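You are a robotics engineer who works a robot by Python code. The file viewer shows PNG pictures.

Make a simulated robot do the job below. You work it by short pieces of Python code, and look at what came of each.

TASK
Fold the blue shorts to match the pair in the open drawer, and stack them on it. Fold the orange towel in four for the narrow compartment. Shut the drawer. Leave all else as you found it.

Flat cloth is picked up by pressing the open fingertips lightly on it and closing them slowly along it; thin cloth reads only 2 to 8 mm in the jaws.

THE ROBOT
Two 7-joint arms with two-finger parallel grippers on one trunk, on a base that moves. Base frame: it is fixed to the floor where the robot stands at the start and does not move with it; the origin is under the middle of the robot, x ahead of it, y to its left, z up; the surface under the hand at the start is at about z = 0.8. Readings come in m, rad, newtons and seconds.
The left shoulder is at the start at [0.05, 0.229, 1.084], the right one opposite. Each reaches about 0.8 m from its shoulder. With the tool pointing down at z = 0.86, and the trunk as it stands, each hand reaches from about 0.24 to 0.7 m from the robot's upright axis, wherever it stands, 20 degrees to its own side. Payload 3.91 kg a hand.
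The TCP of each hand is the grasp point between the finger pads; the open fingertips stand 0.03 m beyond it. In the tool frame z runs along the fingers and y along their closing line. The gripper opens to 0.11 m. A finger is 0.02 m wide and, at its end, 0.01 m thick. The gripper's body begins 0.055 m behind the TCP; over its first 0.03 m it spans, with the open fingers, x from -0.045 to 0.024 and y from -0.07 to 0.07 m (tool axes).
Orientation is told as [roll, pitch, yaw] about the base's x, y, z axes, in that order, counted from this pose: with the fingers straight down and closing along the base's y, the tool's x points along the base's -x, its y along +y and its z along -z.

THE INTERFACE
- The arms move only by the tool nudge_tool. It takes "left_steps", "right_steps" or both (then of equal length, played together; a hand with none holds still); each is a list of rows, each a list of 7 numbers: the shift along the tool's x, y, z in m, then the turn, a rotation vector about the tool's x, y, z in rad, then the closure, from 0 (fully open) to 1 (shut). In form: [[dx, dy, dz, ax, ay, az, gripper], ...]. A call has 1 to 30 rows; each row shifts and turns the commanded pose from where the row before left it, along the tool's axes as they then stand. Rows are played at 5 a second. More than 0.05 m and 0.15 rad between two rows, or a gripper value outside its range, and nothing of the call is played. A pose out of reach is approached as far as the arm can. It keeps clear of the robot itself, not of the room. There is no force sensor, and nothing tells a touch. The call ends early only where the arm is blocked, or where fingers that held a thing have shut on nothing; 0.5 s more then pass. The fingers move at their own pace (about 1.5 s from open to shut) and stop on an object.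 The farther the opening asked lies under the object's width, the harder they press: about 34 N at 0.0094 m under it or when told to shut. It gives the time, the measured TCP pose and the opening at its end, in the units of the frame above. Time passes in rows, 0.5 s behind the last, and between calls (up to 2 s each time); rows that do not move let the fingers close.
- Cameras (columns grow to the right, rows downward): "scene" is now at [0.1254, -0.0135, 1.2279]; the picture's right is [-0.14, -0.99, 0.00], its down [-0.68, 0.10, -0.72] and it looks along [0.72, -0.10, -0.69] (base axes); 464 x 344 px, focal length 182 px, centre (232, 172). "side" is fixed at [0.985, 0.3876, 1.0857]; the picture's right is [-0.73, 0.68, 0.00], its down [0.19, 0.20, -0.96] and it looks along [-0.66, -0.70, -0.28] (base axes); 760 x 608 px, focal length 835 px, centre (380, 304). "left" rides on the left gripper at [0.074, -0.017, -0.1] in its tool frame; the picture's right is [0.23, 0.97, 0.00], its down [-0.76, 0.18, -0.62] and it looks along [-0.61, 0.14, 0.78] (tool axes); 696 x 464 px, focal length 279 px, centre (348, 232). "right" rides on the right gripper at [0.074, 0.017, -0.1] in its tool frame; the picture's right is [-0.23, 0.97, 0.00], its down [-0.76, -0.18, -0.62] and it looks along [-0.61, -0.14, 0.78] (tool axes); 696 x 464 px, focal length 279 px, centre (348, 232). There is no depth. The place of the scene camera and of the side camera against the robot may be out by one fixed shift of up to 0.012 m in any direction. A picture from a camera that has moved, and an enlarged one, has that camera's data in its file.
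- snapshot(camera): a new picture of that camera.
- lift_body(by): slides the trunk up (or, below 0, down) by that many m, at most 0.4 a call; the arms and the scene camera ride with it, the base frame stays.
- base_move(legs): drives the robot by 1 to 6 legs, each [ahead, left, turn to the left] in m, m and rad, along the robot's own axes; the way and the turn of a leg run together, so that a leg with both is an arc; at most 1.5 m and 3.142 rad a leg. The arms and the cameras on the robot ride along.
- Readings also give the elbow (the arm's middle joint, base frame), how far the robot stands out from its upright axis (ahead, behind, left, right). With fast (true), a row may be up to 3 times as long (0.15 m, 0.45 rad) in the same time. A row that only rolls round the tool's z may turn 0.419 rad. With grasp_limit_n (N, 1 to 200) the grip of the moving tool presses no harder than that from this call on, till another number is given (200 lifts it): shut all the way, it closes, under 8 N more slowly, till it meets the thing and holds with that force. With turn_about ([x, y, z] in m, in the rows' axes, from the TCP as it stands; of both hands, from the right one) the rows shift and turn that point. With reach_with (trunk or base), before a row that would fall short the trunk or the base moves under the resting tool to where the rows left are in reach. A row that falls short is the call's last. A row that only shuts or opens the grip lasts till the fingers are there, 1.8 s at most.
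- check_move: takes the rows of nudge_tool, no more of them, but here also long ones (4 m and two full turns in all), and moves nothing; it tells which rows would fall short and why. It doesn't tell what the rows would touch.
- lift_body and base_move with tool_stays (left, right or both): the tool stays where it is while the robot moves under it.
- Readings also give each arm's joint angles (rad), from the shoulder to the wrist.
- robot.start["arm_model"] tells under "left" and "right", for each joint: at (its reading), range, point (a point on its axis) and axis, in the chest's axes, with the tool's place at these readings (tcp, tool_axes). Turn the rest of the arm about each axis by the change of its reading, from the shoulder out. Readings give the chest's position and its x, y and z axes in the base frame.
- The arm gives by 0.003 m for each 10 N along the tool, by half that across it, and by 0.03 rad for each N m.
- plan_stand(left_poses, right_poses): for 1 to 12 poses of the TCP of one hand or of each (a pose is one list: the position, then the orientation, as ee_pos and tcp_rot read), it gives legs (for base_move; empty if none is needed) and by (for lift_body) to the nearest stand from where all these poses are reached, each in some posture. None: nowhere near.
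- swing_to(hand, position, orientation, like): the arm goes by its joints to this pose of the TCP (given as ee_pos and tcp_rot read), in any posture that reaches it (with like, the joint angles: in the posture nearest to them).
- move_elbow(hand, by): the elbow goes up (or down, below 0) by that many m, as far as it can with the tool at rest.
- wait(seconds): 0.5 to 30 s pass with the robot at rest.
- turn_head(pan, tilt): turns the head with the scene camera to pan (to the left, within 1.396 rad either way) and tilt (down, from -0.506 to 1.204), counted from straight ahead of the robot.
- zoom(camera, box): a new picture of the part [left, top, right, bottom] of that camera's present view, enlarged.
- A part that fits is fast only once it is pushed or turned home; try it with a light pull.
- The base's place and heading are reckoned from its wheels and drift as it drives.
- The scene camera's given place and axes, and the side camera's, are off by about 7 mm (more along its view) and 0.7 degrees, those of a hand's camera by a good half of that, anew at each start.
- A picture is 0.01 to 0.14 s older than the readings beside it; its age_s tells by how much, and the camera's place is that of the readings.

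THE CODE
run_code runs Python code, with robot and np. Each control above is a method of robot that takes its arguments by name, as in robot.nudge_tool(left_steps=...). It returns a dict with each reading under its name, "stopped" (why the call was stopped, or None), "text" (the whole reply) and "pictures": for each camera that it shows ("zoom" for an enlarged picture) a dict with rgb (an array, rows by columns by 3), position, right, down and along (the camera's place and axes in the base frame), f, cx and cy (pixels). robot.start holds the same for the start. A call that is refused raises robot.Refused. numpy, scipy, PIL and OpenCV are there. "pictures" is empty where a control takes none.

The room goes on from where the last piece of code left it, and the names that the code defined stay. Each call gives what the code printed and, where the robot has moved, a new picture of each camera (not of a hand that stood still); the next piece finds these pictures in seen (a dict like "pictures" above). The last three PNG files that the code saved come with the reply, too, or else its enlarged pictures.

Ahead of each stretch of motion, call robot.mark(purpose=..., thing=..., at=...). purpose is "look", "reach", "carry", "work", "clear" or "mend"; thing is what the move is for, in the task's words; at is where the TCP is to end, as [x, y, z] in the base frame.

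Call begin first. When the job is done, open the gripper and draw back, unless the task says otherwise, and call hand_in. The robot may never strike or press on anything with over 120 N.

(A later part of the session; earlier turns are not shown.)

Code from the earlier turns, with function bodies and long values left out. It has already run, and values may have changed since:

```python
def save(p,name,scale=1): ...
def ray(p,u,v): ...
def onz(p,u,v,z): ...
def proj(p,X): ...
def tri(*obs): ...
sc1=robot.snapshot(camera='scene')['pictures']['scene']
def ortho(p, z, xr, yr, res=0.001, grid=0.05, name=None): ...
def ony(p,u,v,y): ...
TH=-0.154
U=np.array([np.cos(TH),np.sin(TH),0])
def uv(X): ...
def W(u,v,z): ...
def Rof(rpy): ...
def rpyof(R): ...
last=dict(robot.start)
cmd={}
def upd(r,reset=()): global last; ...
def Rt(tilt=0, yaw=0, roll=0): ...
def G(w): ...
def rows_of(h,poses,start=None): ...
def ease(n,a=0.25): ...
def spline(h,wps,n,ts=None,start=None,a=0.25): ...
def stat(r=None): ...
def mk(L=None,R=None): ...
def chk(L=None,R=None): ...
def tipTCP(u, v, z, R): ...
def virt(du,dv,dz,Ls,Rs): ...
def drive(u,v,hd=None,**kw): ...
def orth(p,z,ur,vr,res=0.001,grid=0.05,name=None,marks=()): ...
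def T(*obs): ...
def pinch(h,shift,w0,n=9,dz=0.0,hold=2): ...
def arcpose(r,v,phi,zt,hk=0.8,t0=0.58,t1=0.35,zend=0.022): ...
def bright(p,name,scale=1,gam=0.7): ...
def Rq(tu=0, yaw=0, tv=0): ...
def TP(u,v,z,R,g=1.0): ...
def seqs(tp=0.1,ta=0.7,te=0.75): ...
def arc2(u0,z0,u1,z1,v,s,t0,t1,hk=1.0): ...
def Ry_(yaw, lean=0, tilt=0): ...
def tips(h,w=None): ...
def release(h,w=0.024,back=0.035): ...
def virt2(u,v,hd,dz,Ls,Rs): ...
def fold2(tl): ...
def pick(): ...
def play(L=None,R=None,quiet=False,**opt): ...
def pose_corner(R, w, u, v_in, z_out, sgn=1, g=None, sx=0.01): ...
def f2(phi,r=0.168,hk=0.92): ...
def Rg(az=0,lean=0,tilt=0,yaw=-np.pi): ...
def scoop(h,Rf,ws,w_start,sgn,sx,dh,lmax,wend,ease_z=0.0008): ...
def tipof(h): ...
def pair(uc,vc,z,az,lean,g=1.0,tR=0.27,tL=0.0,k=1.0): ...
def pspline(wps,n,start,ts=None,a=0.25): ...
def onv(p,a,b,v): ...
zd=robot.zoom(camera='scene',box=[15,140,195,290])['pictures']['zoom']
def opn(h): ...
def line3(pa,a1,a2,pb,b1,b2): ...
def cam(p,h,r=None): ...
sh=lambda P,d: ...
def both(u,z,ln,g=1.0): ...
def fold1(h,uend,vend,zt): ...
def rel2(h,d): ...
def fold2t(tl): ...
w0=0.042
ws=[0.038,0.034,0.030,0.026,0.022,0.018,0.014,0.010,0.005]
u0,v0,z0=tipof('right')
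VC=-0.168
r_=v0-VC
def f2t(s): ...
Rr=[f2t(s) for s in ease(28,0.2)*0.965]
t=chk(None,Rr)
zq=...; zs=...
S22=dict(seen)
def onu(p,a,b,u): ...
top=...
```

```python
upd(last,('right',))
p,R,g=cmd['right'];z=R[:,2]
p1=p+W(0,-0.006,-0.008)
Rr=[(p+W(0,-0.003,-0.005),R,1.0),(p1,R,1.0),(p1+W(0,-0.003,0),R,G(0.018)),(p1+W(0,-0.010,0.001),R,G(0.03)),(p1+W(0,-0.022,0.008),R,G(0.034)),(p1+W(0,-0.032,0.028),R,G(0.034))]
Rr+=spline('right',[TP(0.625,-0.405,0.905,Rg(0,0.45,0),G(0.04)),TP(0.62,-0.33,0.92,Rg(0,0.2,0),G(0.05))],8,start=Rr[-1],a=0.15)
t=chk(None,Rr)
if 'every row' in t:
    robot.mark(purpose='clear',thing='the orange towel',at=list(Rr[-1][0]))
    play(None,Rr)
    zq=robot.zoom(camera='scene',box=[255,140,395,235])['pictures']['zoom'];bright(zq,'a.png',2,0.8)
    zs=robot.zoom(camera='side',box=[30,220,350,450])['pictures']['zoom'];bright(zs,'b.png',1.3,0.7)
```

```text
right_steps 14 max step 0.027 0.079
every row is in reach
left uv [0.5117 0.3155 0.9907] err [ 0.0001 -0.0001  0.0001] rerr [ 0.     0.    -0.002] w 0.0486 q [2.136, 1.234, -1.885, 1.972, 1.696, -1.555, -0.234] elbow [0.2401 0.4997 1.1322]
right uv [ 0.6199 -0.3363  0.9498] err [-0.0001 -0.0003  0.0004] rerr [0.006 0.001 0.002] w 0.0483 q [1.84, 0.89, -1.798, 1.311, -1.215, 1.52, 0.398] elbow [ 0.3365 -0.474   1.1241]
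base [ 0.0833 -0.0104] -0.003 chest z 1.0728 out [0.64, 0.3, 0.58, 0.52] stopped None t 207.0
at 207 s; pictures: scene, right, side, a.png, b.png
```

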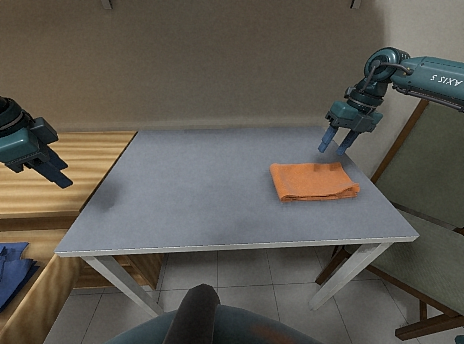

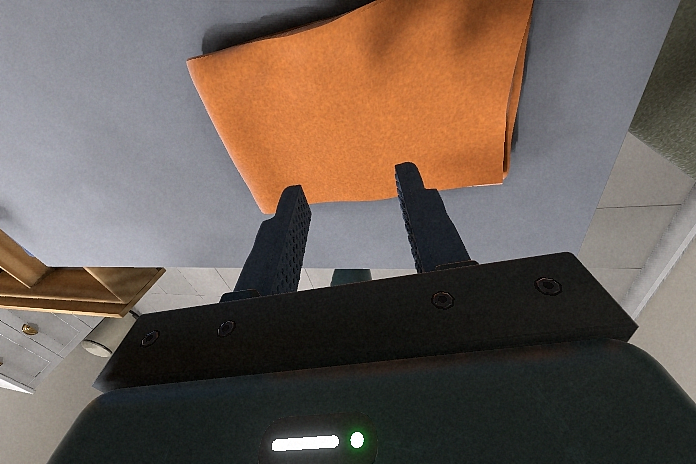

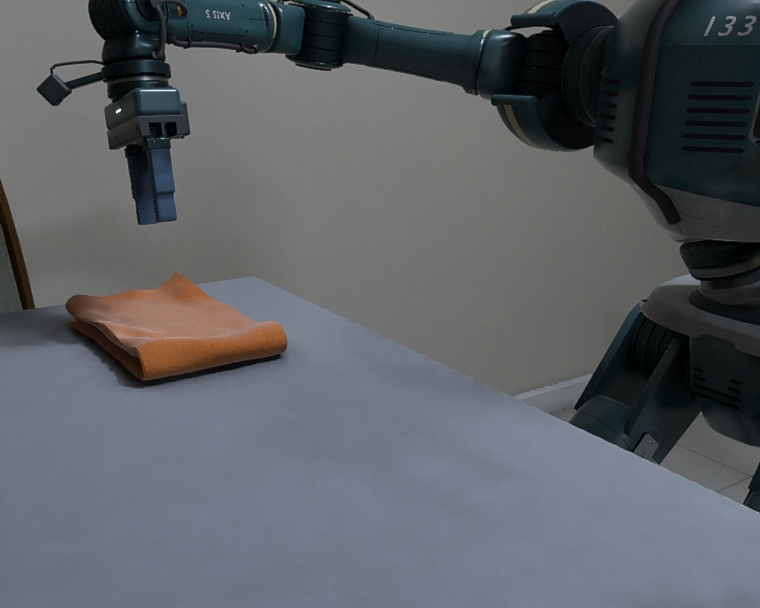

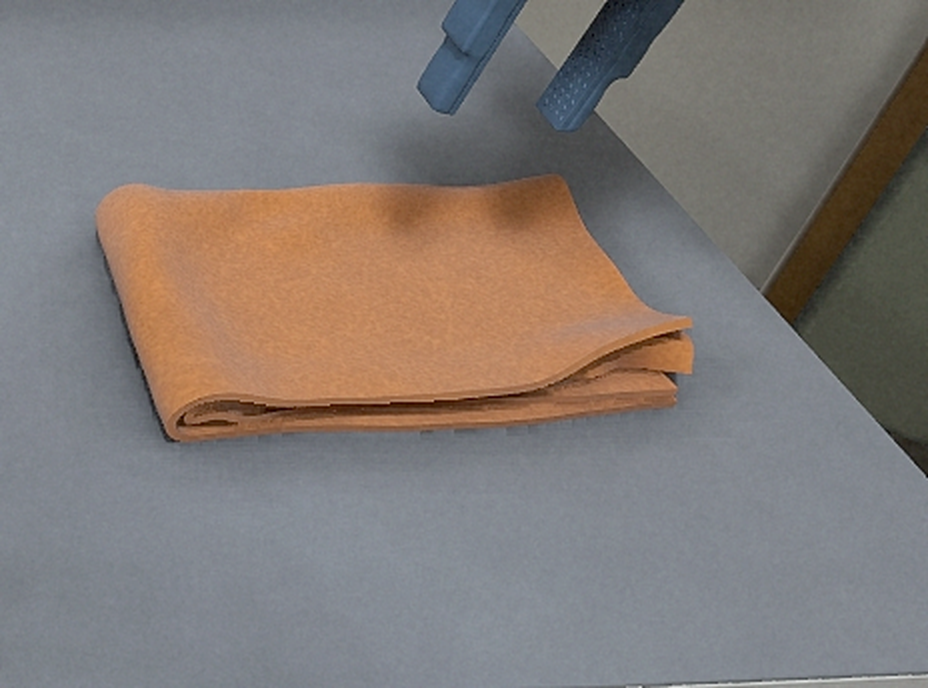

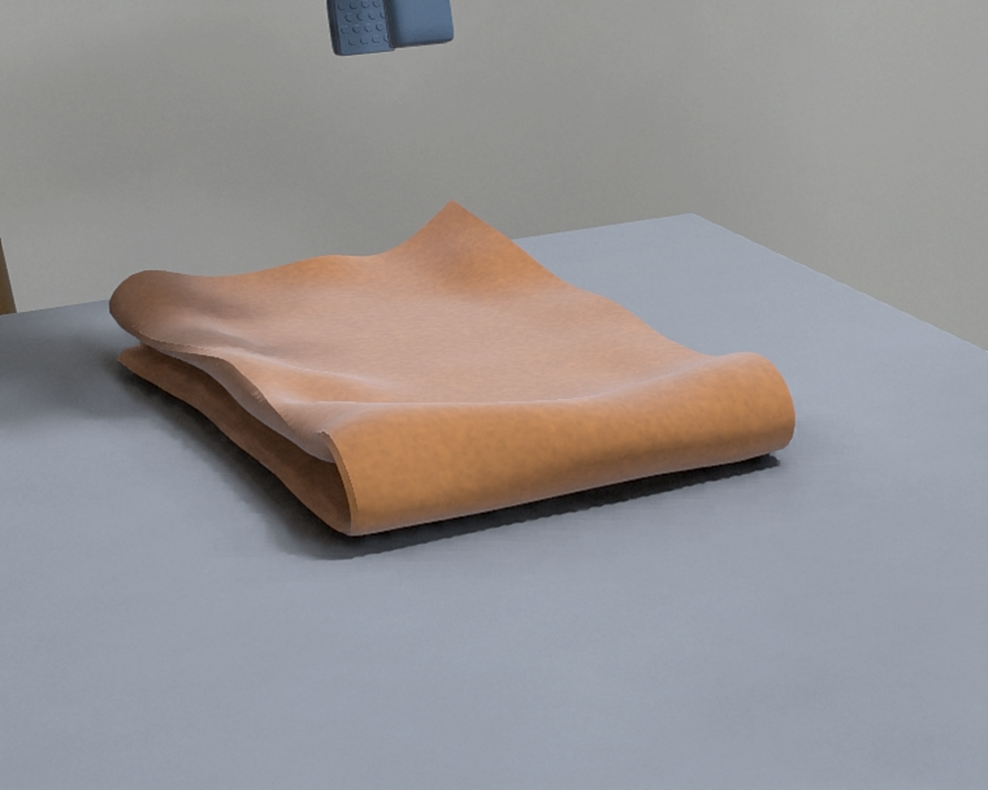

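```python
S23=dict(seen);rc=cam(S23['right'],'right')
E=np.array([uv(onz(rc,a,b,0.811)) for a,b in ((187,60),(224,140),(263,212))]);print(E)
ve=E[1,1];uc=(E[0,0]+E[2,0])/2;print(ve,uc)
upd(last,('right',))
w0=0.054;ln0=np.arcsin(0.012/(w0+0.005));Rk=Rg(0,-ln0,0.0)
gr=pose_corner(Rk,w0,uc,ve+0.013-w0,0.7955,sgn=-1,sx=0.0)
pre=sh(gr,(0,0,0.05))
Rr=spline('right',[TP(0.617,-0.235,0.895,Rg(0,-0.08,0),G(w0)),pre],11)
t=chk(None,Rr)
if 'every row' in t:
    robot.mark(purpose='reach',thing='the folded end of the orange towel',at=list(gr[0]))
    play(None,Rr)
```

```text
[[ 0.6902 -0.1826  0.811 ]
 [ 0.6224 -0.1786  0.811 ]
 [ 0.535  -0.181   0.811 ]]
-0.1786288190480581 0.6125794213387207
right_steps 11 max step 0.0196 0.054
every row is in reach
left uv [0.5117 0.3156 0.9907] err [0.0002 0.     0.0001] rerr [ 0.     0.    -0.002] w 0.0486 q [2.136, 1.234, -1.885, 1.972, 1.696, -1.555, -0.234] elbow [0.2401 0.4997 1.1322]
right uv [ 0.6122 -0.1875  0.8803] err [-0.0004 -0.0004 -0.0011] rerr [0.003 0.005 0.002] w 0.0543 q [1.803, 0.457, -1.95, 1.421, -1.442, 1.497, 0.908] elbow [ 0.414  -0.3648  1.1309]
base [ 0.0833 -0.0104] -0.003 chest z 1.0728 out [0.63, 0.3, 0.58, 0.42] stopped None t 209.5
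at 210 s; pictures: scene, right, side
```

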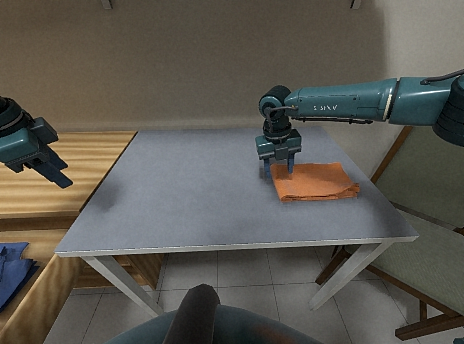

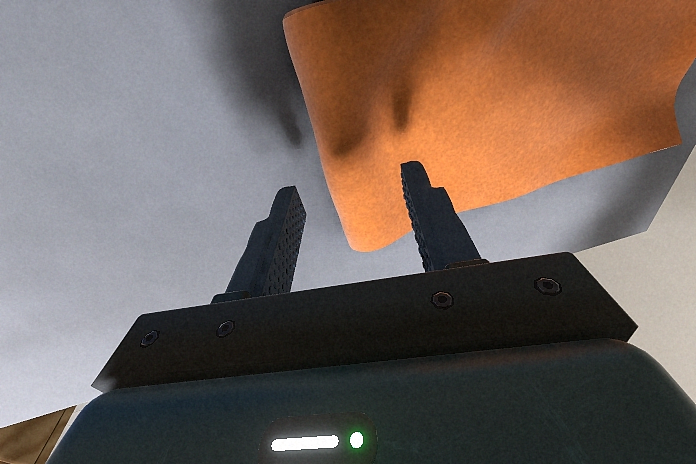

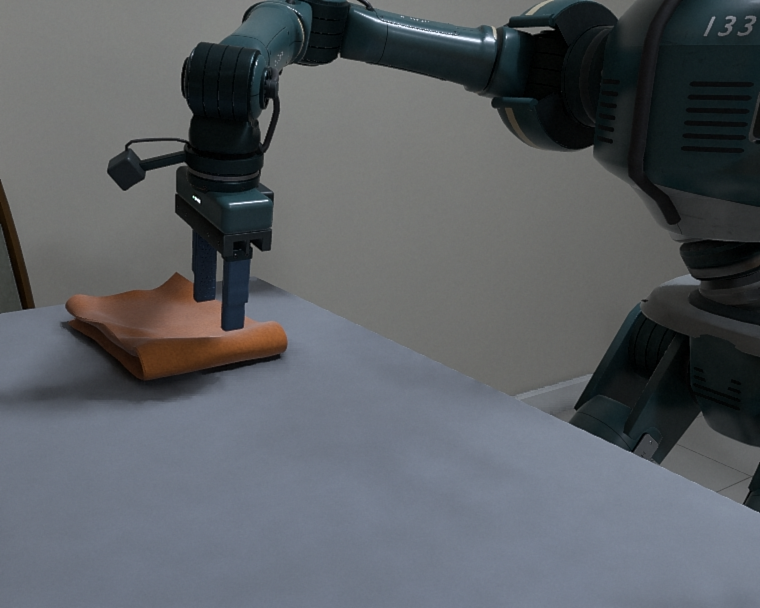

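```python
rc=cam(seen['right'],'right');print(np.array([uv(onz(rc,a,b,0.811)) for a,b in ((283,22),(317,140),(349,244))]))
Rr=spline('right',[sh(gr,(0,0,0.02)),gr],7,ts=[0,0.45,1])
r=play(None,Rr)
ez=r['right_ee_pos'][2]-cmd['right'][0][2];print('give',ez)
ws=[0.049,0.044,0.039,0.034,0.029,0.024,0.019,0.014,0.007]
Rr=scoop('right',lambda l:Rg(0,-l,0.0),ws,w0,-1,0.0,0.012,0.45,0.015,ease_z=float(np.clip(ez-0.002,-0.003,0.002)))
t=chk(None,Rr)
if 'every row' in t:
    robot.mark(purpose='work',thing='pinch the folded end of the orange towel',at=list(Rr[-1][0]))
    play(None,Rr)
    bright(robot.zoom(camera='side',box=[100,260,320,420])['pictures']['zoom'],'a.png',1.3,0.7)
    bright(robot.zoom(camera='right',box=[220,40,480,280])['pictures']['zoom'],'b.png',1.2,0.7)
```

```text
[[ 0.6864 -0.184   0.811 ]
 [ 0.6276 -0.1831  0.811 ]
 [ 0.5412 -0.1835  0.811 ]]
left uv [0.5114 0.3158 0.9908] err [-0.0001  0.0002  0.0002] rerr [-0.002 -0.001 -0.002] w 0.0486 q [2.136, 1.234, -1.885, 1.972, 1.696, -1.555, -0.234] elbow [0.2401 0.4997 1.1322]
right uv [ 0.6121 -0.1863  0.8331] err [-0.0005  0.0008  0.0017] rerr [-0.004  0.005  0.002] w 0.0543 q [1.719, 0.436, -1.981, 1.4, -1.499, 1.426, 0.929] elbow [ 0.42   -0.3598  1.1079]
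base [ 0.0833 -0.0104] -0.003 chest z 1.0728 out [0.63, 0.3, 0.58, 0.42] stopped None t 211.1
give 0.0017185902765365357
right_steps 11 max step 0.002 0.066
every row is in reach
left uv [0.5113 0.3166 0.9908] err [-0.0003  0.001   0.0002] rerr [-0.002 -0.001 -0.   ] w 0.0486 q [2.136, 1.234, -1.885, 1.972, 1.696, -1.555, -0.234] elbow [0.2401 0.4997 1.1322]
right uv [ 0.6128 -0.197   0.8343] err [0.0002 0.0028 0.0033] rerr [ 0.    -0.     0.002] w 0.011 q [1.751, 0.318, -2.089, 1.349, -1.548, 1.539, 0.983] elbow [ 0.43   -0.3259  1.117 ]
base [ 0.0833 -0.0104] -0.003 chest z 1.0728 out [0.63, 0.3, 0.58, 0.38] stopped None t 213.7
at 214 s; pictures: scene, right, side, a.png, b.png
```

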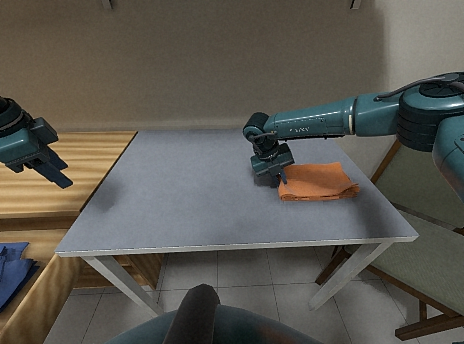

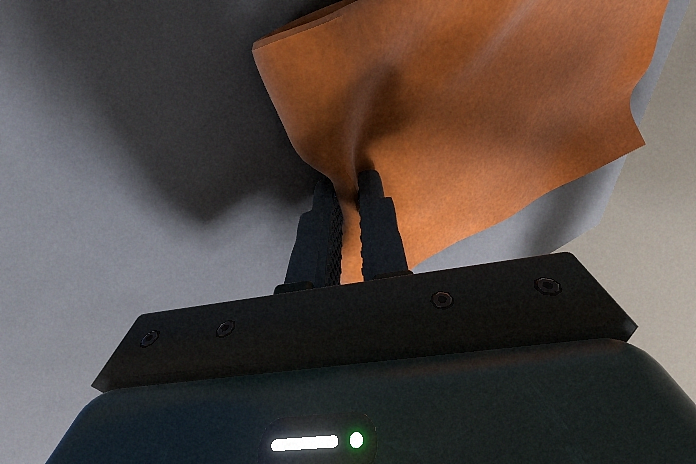

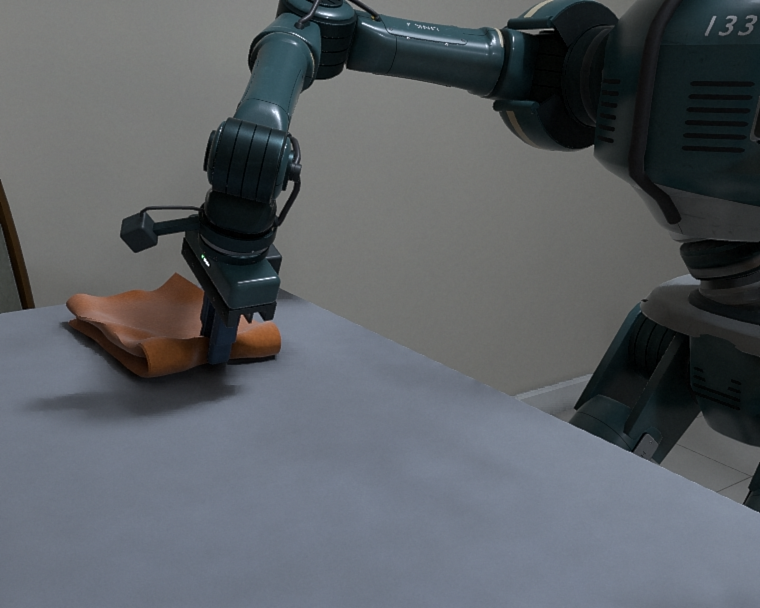

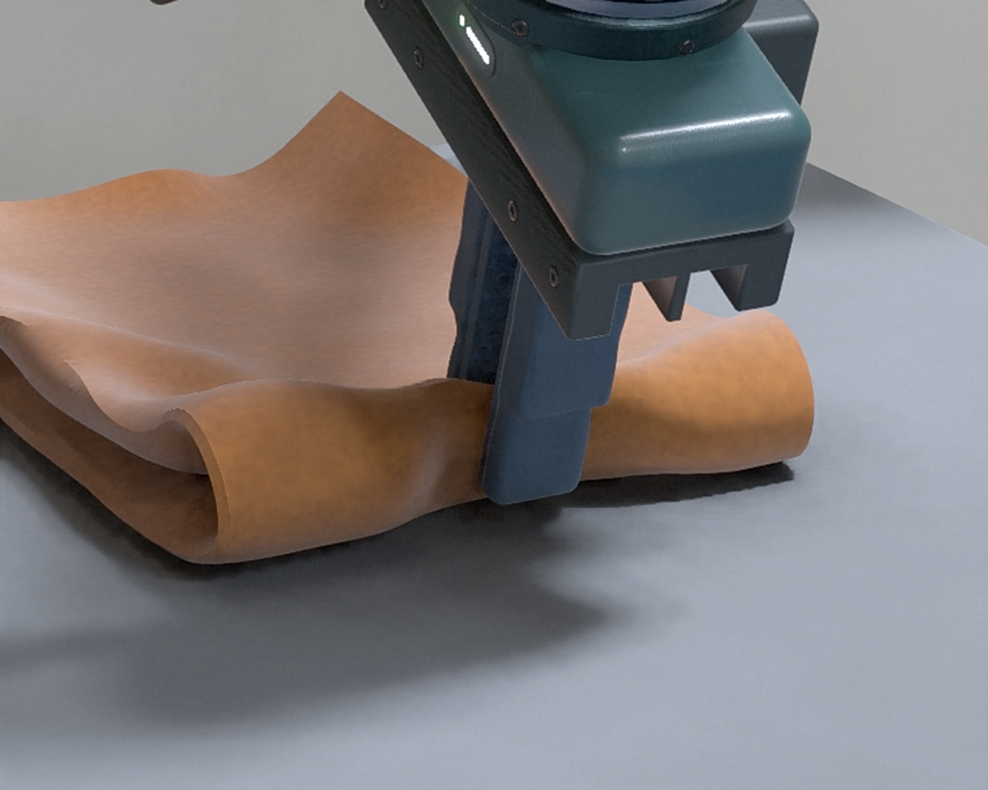

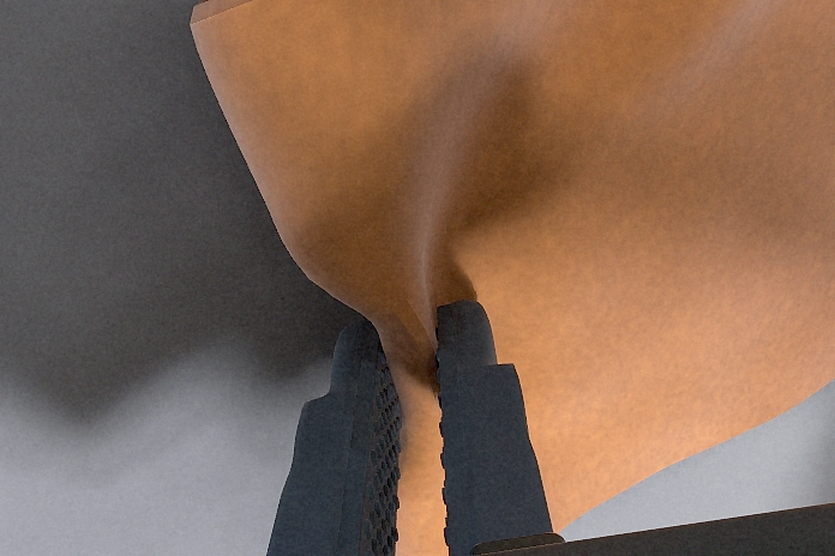

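```python
u0,v0,z0=tipof('right');print(u0,v0,z0)
wp=[TP(u0-0.003,v0-0.012,0.88,Rg(0,-0.42,0)),TP(u0-0.02,v0-0.045,1.0,Rg(0.05,-0.3,0)),TP(0.555,-0.2,1.06,Rg(0.7,-0.22,0)),TP(0.50,-0.15,1.07,Rg(np.pi/2,-0.2,0))]
Rr=spline('right',wp,26,a=0.18)
t=chk(None,Rr)
if 'every row' in t:
    robot.mark(purpose='carry',thing='the folded orange towel',at=list(Rr[-1][0]))
    play(None,Rr)
az=np.pi/2
seq=[TP(0.40,1.015,1.03,Rg(az,-0.4,0)),TP(0.49,1.015,0.87,Rg(az,-0.55,0)),TP(0.42,1.015,0.75,Rg(az,-0.55,0)),TP(0.32,1.015,0.66,Rg(az,-0.3,0))]
for vb in (0.95,1.0,1.05): print(vb,virt2(-0.165,vb,0,0,None,seq)[:200])
```

```text
0.6125794213387205 -0.21287546578041294 0.8039563487707022
right_steps 26 max step 0.0325 0.125
every row is in reach
left uv [0.5118 0.3161 0.9908] err [0.0002 0.0005 0.0002] rerr [ 0.     0.    -0.002] w 0.0486 q [2.138, 1.232, -1.885, 1.97, 1.698, -1.557, -0.234] elbow [0.2402 0.4998 1.131 ]
right uv [ 0.4944 -0.1498  1.0985] err [ 0.0004  0.0002 -0.0009] rerr [-0.002  0.003  0.002] w 0.0095 q [2.147, 0.663, -1.562, 1.852, -1.215, 1.717, -0.36] elbow [ 0.3486 -0.4206  1.212 ]
base [ 0.0833 -0.0104] -0.003 chest z 1.0718 out [0.47, 0.3, 0.58, 0.46] stopped None t 219.2
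0.95 every row is in reach
1.0 every row is in reach
1.05 every row is in reach
at 220 s; pictures: scene, right, side
```

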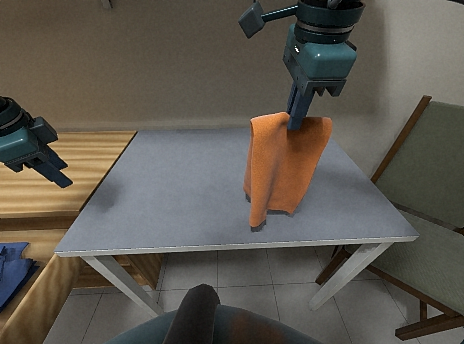

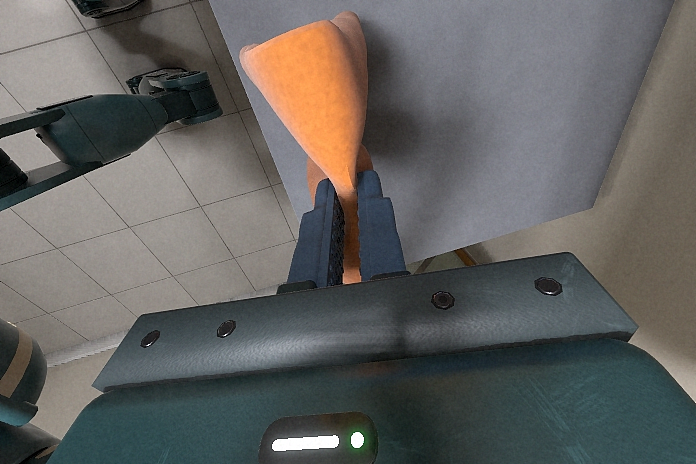

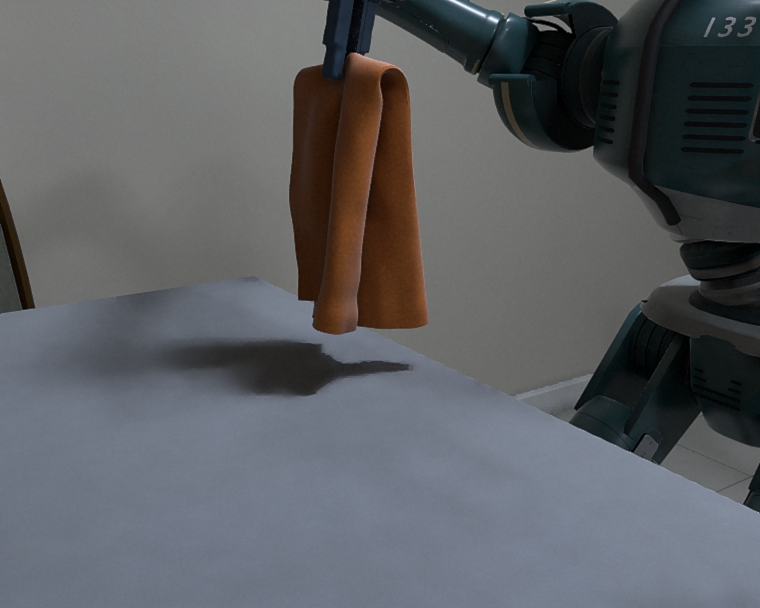

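```python
S24=dict(seen)
zq=robot.zoom(camera='scene',box=[210,95,370,245])['pictures']['zoom'];bright(zq,'a.png',2,0.7)
zs=robot.zoom(camera='side',box=[230,40,500,350])['pictures']['zoom'];bright(zs,'b.png',1.3,0.6)
sc,sd=S24['scene'],S24['side']
print('near-left',T((sc,258,229),(sd,427,322)),'far-left',T((sc,245,192),(sd,338,330)),'right',T((sc,292,213),(sd,300,298)))
print(tipof('right'))
```

```text
near-left (array([ 0.4356, -0.0919,  0.8418]), array([0.0022, 0.0022])) far-left (array([ 0.5442, -0.0752,  0.8551]), array([0.0019, 0.0019])) right (array([ 0.499 , -0.2021,  0.8375]), array([0.0183, 0.0183]))
[ 0.5  -0.15  1.07]
at 221 s; pictures: a.png, b.png
```

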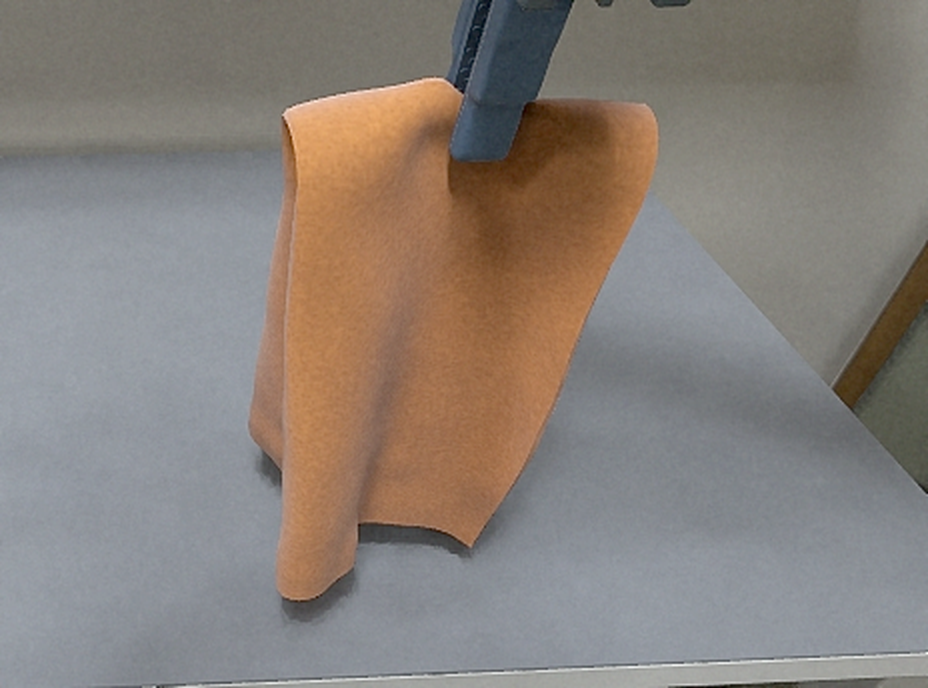

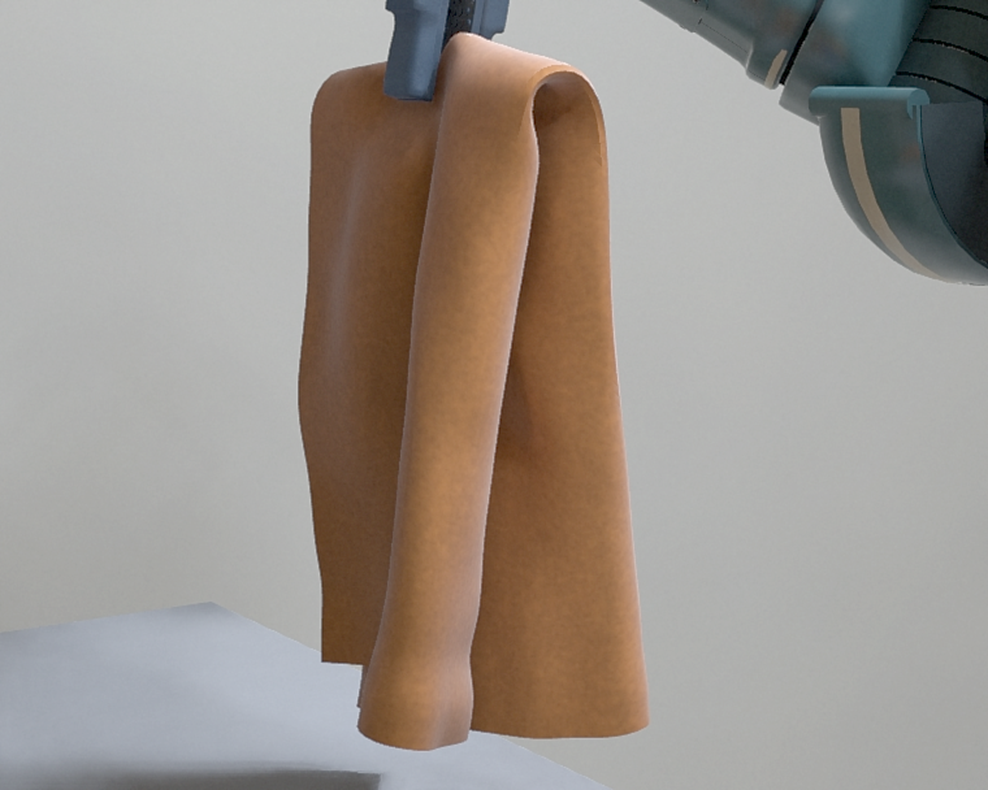

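```python
stat()
for c in ('scene','side','left','right'):
    r=robot.snapshot(camera=c); globals()['p_'+c]=r['pictures'][c]
print(r['text'])
bright(p_scene,'a.png',2,0.8); bright(p_side,'b.png',1,0.8); bright(p_left,'c.png',1,0.8)
```

```text
left uv [0.5118 0.3161 0.9908] err [0.0002 0.0005 0.0002] rerr [ 0.     0.    -0.002] w 0.0486 q [2.138, 1.232, -1.885, 1.97, 1.698, -1.557, -0.234] elbow [0.2402 0.4998 1.131 ]
right uv [ 0.4944 -0.1498  1.0985] err [ 0.0004  0.0002 -0.0009] rerr [-0.002  0.003  0.002] w 0.0095 q [2.147, 0.663, -1.562, 1.852, -1.215, 1.717, -0.36] elbow [ 0.3486 -0.4206  1.212 ]
base [ 0.0833 -0.0104] -0.003 chest z 1.0718 out [0.47, 0.3, 0.58, 0.46] stopped None t 219.2
taken
at 221 s; pictures: a.png, b.png, c.png
```

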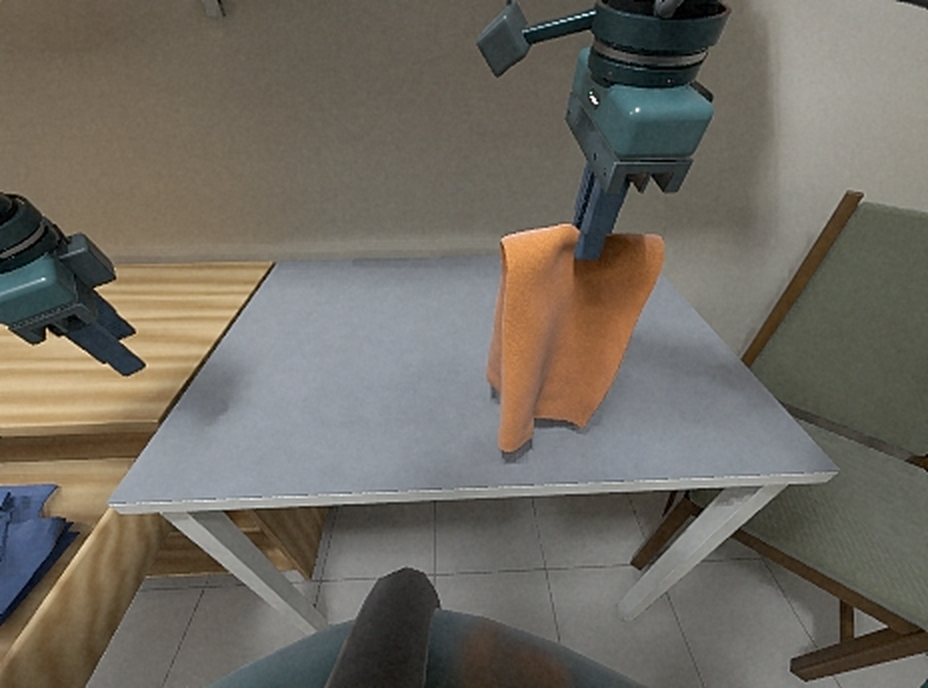

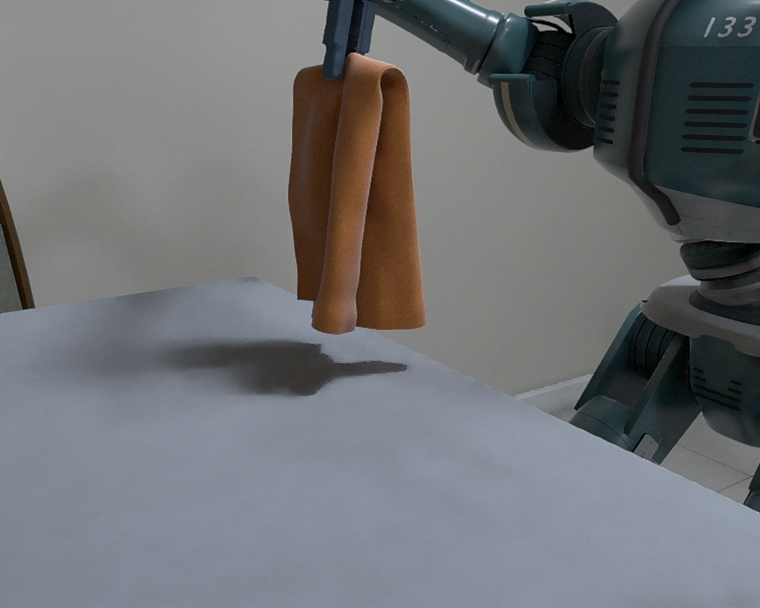

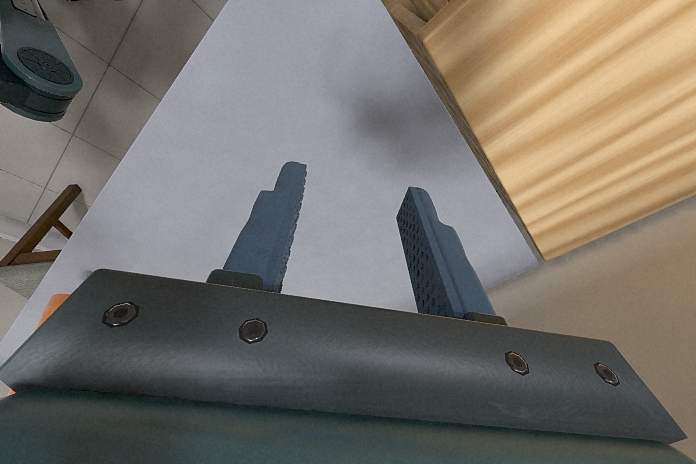

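```python
L_=[]
for k,v_ in list(globals().items()):
    if isinstance(v_,dict) and 'rgb' in v_ and np.asarray(v_['rgb']).shape[:2]==(344,464):
        L_.append((k,uv(v_['position']).round(2),uv(v_['along']).round(2)))
for l in L_: print(l)
```

```text
('zsh', array([0.13, 0.01, 1.23]), array([ 0.72,  0.01, -0.69]))
('ztw', array([0.13, 0.01, 1.23]), array([ 0.72,  0.01, -0.69]))
('sc1', array([0.08, 0.08, 1.22]), array([ 0.38,  0.59, -0.72]))
('za', array([0.08, 0.08, 1.22]), array([ 0.38,  0.59, -0.72]))
('zb', array([0.08, 0.08, 1.22]), array([ 0.38,  0.59, -0.72]))
('zw', array([0.08, 0.08, 1.22]), array([ 0.38,  0.59, -0.72]))
('zz', array([0.27, 0.06, 1.15]), array([ 0.75,  0.08, -0.66]))
('zt1', array([0.27, 0.06, 1.15]), array([ 0.75,  0.08, -0.66]))
('zA', array([0.27, 0.06, 1.15]), array([ 0.75,  0.08, -0.66]))
('ztw2', array([0.27, 0.06, 1.15]), array([ 0.75,  0.08, -0.66]))
('zB', array([0.27, 0.06, 1.15]), array([ 0.75,  0.08, -0.66]))
('zC', array([0.27, 0.06, 1.15]), array([ 0.75,  0.08, -0.66]))
('z6', array([0.16, 0.09, 1.22]), array([ 0.75,  0.08, -0.66]))
('z7', array([0.17, 0.09, 1.23]), array([ 0.75,  0.08, -0.66]))
('z9', array([0.17, 0.09, 1.22]), array([ 0.75,  0.08, -0.66]))
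('zc9', array([0.17, 0.09, 1.22]), array([ 0.75,  0.08, -0.66]))
('z11', array([0.23, 0.11, 1.22]), array([ 0.75, -0.04, -0.66]))
('sc', array([ 0.21, -0.02,  1.22]), array([ 0.75, -0.04, -0.66]))
('zd', array([-0.04,  0.66,  1.22]), array([ 0.75, -0.04, -0.66]))
('zd2', array([-0.04,  0.66,  1.22]), array([ 0.75, -0.04, -0.66]))
('zq', array([ 0.21, -0.02,  1.22]), array([ 0.75, -0.04, -0.66]))
('zq3', array([ 0.19, -0.2 ,  1.22]), array([ 0.75, -0.03, -0.66]))
('p_scene', array([ 0.21, -0.02,  1.22]), array([ 0.75, -0.04, -0.66]))
at 221 s; pictures: none, as the robot has not moved
```

```python
bright(sc1,'a.png',2,0.8); bright(sc,'b.png',2,0.8); 
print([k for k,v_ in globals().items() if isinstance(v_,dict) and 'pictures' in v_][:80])
bright(zd,'c.png',2,0.8)
```

```text
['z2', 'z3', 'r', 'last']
at 221 s; pictures: a.png, b.png, c.png
```

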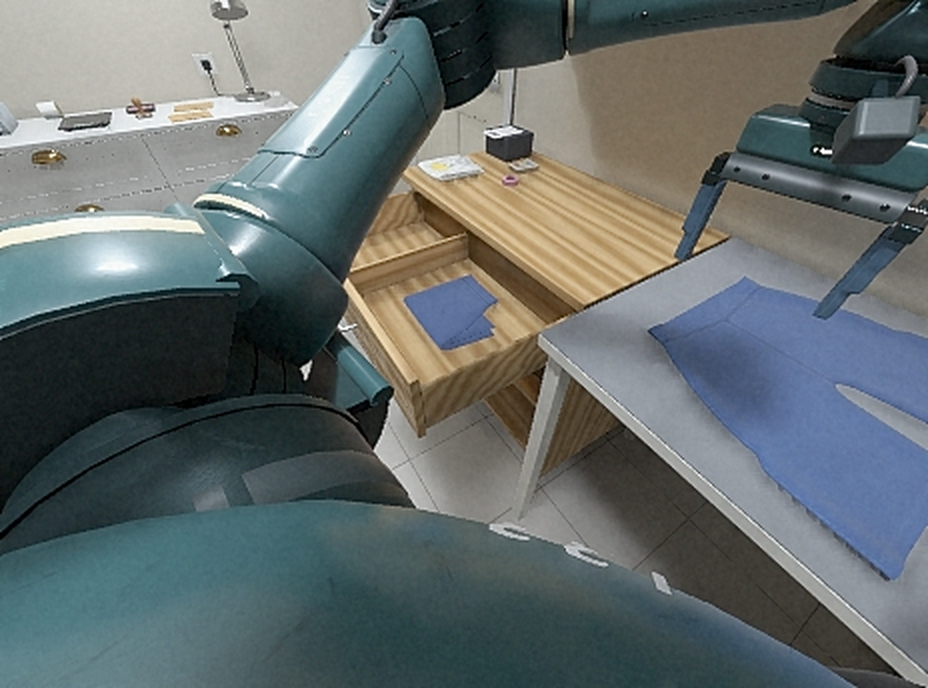

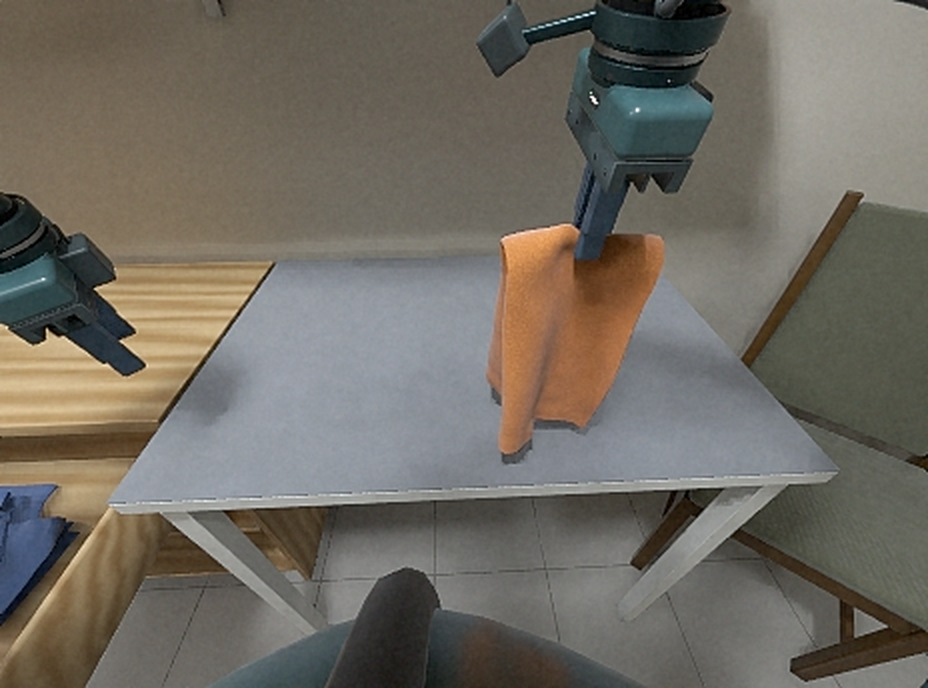

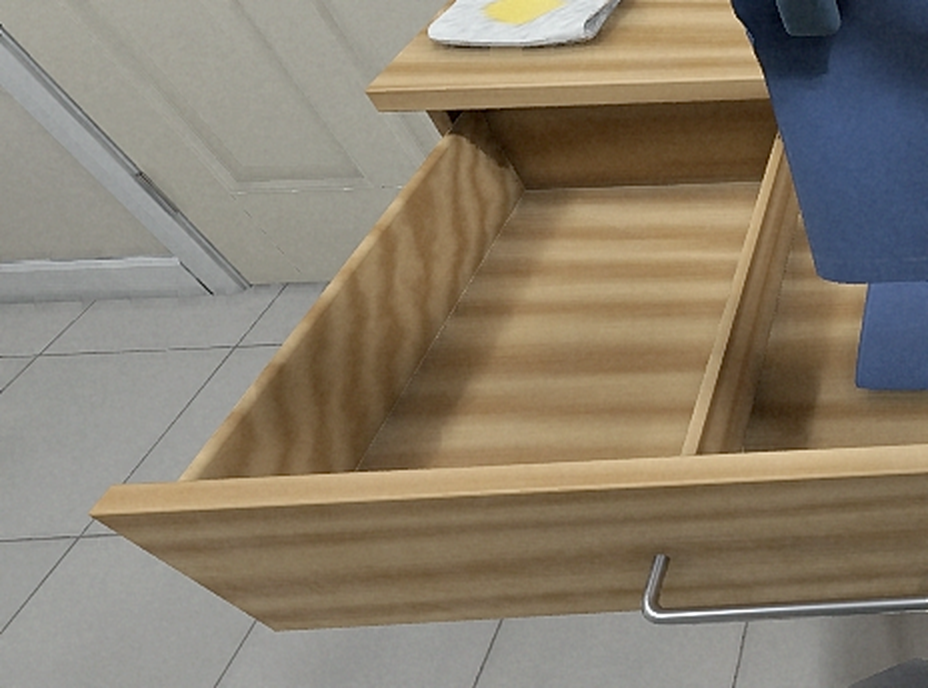

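```python
for z in (0.7,0.8,0.9):
    print(z,[uv(onz(sc1,x/2,y/2,z)).round(2) for x,y in ((0,148),(150,128),(298,108))])
print('door base',[uv(onz(zd,x/2,y/2,0)).round(2) for x,y in ((0,303),(230,290),(400,280))])
print('near-left',T((p_scene,505/2,452/2),(p_side,424,326)))
print('far-left',T((p_scene,489/2,385/2),(p_side,335,333)))
print('right',T((p_scene,585/2,425/2),(p_side,299,299)))
for vb in (1.05,1.12,1.2):
    for lean in (-0.2,0.0,0.15):
        S=[TP(0.40,1.05,1.03,Rg(np.pi/2,lean,0)),TP(0.51,1.05,0.88,Rg(np.pi/2,lean,0)),TP(0.42,1.015,0.75,Rg(np.pi/2,-0.3,0)),TP(0.31,1.015,0.655,Rg(np.pi/2,-0.3,0))]
        print(vb,lean,virt2(-0.165,vb,0,0,None,S)[:260])
```

```text
0.7 [array([-0.68,  2.55,  0.7 ]), array([-0.14,  2.54,  0.7 ]), array([0.56, 2.53, 0.7 ])]
0.8 [array([-0.54,  2.08,  0.8 ]), array([-0.09,  2.07,  0.8 ]), array([0.47, 2.06, 0.8 ])]
0.9 [array([-0.39,  1.61,  0.9 ]), array([-0.05,  1.6 ,  0.9 ]), array([0.38, 1.6 , 0.9 ])]
door base [array([1.02, 2.52, 0.  ]), array([1.03, 2.12, 0.  ]), array([1.03, 1.82, 0.  ])]
near-left (array([ 0.4456, -0.0814,  0.8414]), array([0.0008, 0.0008]))
far-left (array([ 0.5465, -0.0748,  0.8521]), array([0.0031, 0.0031]))
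right (array([ 0.5001, -0.2035,  0.8367]), array([0.0174, 0.0174]))
1.05 -0.2 right hand would fall short: row 2 (row 2: the arm is stretched; short by 0.029 m and 0.0 rad; another posture of the arm reaches the last pose; with reach_with the robot looks for a place from which the rows are in reach)
1.05 0.0 right hand would fall short: row 2, 3 (row 2: the arm is stretched; short by 0.124 m and 0.0 rad; another posture of the arm reaches the last pose; with reach_with the robot looks for a place from which the rows are in reach)
1.05 0.15 right hand would fall short: row 1, 2, 3 (row 1: joint 6 at its end (1 is at the shoulder); short by 0.009 m and 0.017 rad; another posture of the arm reaches the last pose; with reach_with the robot looks for a place from which the rows are in reach)
1.12 -0.2 every row is in reach
1.12 0.0 right hand would fall short: row 2 (row 2: the arm is stretched; short by 0.069 m and 0.0 rad; another posture of the arm reaches the last pose; with reach_with the robot looks for a place from which the rows are in reach)
1.12 0.15 right hand would fall short: row 2, 3 (row 2: the arm is stretched; short by 0.144 m and 0.0 rad; another posture of the arm reaches the last pose; with reach_with the robot looks for a place from which the rows are in reach)
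1.2 -0.2 every row is in reach
1.2 0.0 right hand would fall short: row 2 (row 2: the arm is stretched; short by 0.036 m and 0.0 rad; another posture of the arm reaches the last pose; with reach_with the robot looks for a place from which the rows are in reach)
1.2 0.15 right hand would fall short: row 2, 3 (row 2: the arm is stretched; short by 0.103 m and 0.0 rad; another posture of the arm reaches the last pose; with reach_with the robot looks for a place from which the rows are in reach)
at 221 s; pictures: scene, side
```

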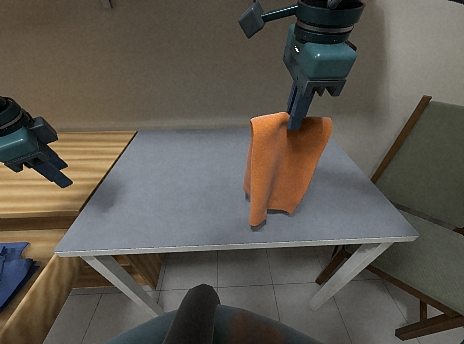

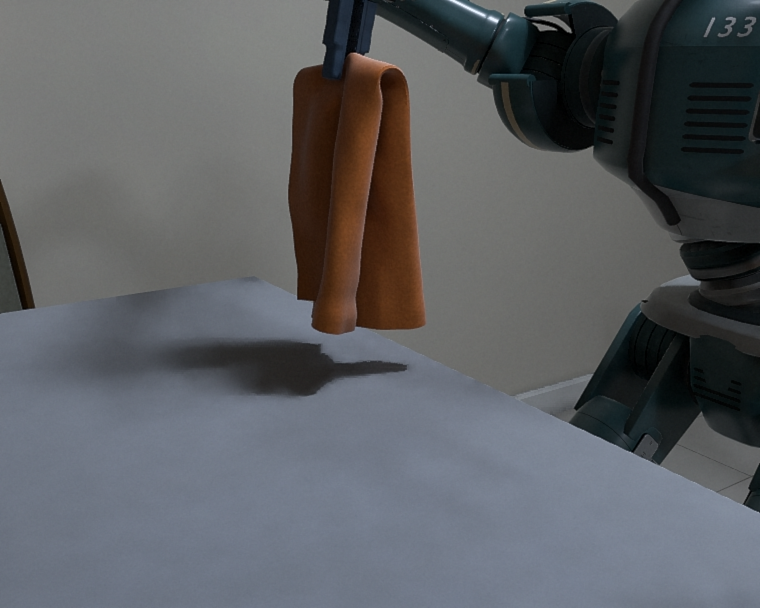

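```python
for vv in (-0.09,-0.01,0.07):
    print(vv,[np.round(uv(onv(p_side,x,y,vv)),3) if np.abs(np.array(onv(p_side,x,y,vv))[1]-vv)>1e-6 else np.round(onv(p_side,x,y,vv),3) for x,y in ((570,420),(600,398),(642,305))])
for ub,vb in ((-0.18,1.12),(-0.18,1.17),(-0.19,1.17)):
    for lean in (-0.25,-0.35):
        S=[TP(0.40,1.05,1.03,Rg(np.pi/2,lean,0)),TP(0.51,1.05,0.88,Rg(np.pi/2,lean,0)),TP(0.42,1.015,0.75,Rg(np.pi/2,-0.3,0)),TP(0.31,1.015,0.655,Rg(np.pi/2,-0.3,0))]
        print(ub,vb,lean,virt2(ub,vb,0,0,None,S)[:130])
```

```text
-0.09 [array([ 0.221, -0.09 ,  0.683]), array([ 0.171, -0.09 ,  0.699]), array([ 0.108, -0.09 ,  0.805])]
-0.01 [array([ 0.309, -0.01 ,  0.734]), array([ 0.266, -0.01 ,  0.749]), array([ 0.211, -0.01 ,  0.841])]
0.07 [array([0.398, 0.07 , 0.786]), array([0.361, 0.07 , 0.798]), array([0.315, 0.07 , 0.877])]
-0.18 1.12 -0.25 every row is in reach
-0.18 1.12 -0.35 every row is in reach
-0.18 1.17 -0.25 every row is in reach
-0.18 1.17 -0.35 every row is in reach
-0.19 1.17 -0.25 every row is in reach
-0.19 1.17 -0.35 every row is in reach
at 221 s; pictures: scene, side
```

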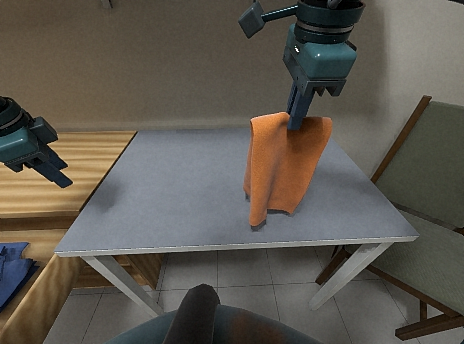

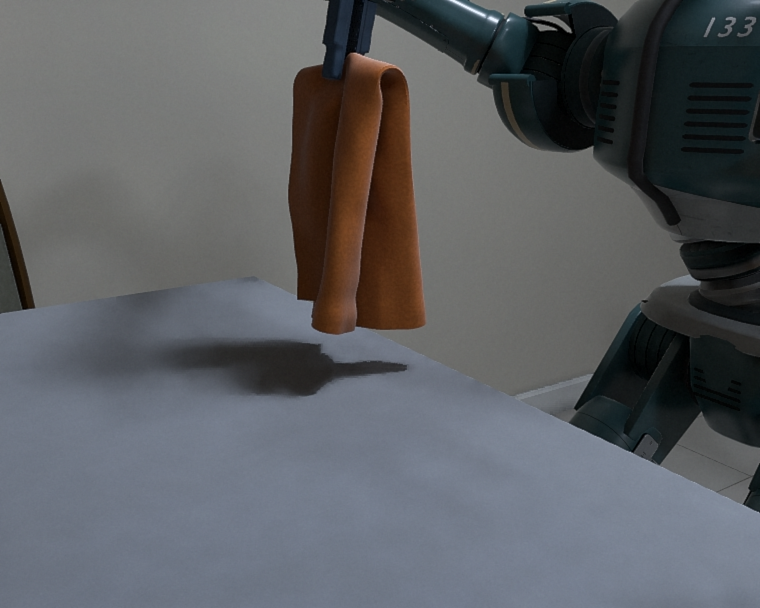

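```python
x,y,h=last['robot x, y, heading'];b=uv([x,y,0]);hd=h-TH
def loc(du,dv): return [float(np.cos(hd)*du+np.sin(hd)*dv),float(-np.sin(hd)*du+np.cos(hd)*dv),0.0]
legs=[loc(-0.19-b[0],0.20-b[1]),loc(0,0.95)]
print(legs)
robot.mark(purpose='carry',thing='orange towel',at=[float(a) for a in W(0.22,1.01,1.10)])
r=robot.base_move(legs=legs);upd(r,('left','right'));stat();print(r['text'][:300])
sc=robot.snapshot(camera='scene')['pictures']['scene'];bright(sc,'a.png',2.5,0.85)
```

```text
[[-0.2739184175012588, 0.20962707516399723, 0.0], [-0.0028499957250019262, 0.9499957250032062, 0.0]]
left uv [0.2393 1.4666 0.9907] err [0. 0. 0.] rerr [0. 0. 0.] w 0.0486 q [2.138, 1.232, -1.885, 1.97, 1.698, -1.557, -0.236] elbow [-0.0308  1.6517  1.1309]
right uv [0.2176 1.0008 1.0985] err [0. 0. 0.] rerr [0. 0. 0.] w 0.0095 q [2.147, 0.663, -1.562, 1.852, -1.216, 1.719, -0.358] elbow [0.0697 0.7312 1.2121]
base [-0.1897  1.1372] -0.002 chest z 1.072 out [0.47, 0.3, 0.58, 0.46] stopped None t 231.9
clock: 231.9
left_ee_pos: [0.4614, 1.4125, 0.9907]
left_tcp_rot: [0.159, -0.117, -1.126]
left_width: 0.0486
left_joint angles: [2.138, 1.232, -1.885, 1.97, 1.698, -1.557, -0.236]
left_elbow: [0.2229, 1.6369, 1.1309]
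right_ee_pos: [0.3685, 0.9556, 1.0985]
right_tcp_rot: [0.197, -0.003, -1.733]
right_
at 232 s; pictures: scene, right, left, side, a.png
```

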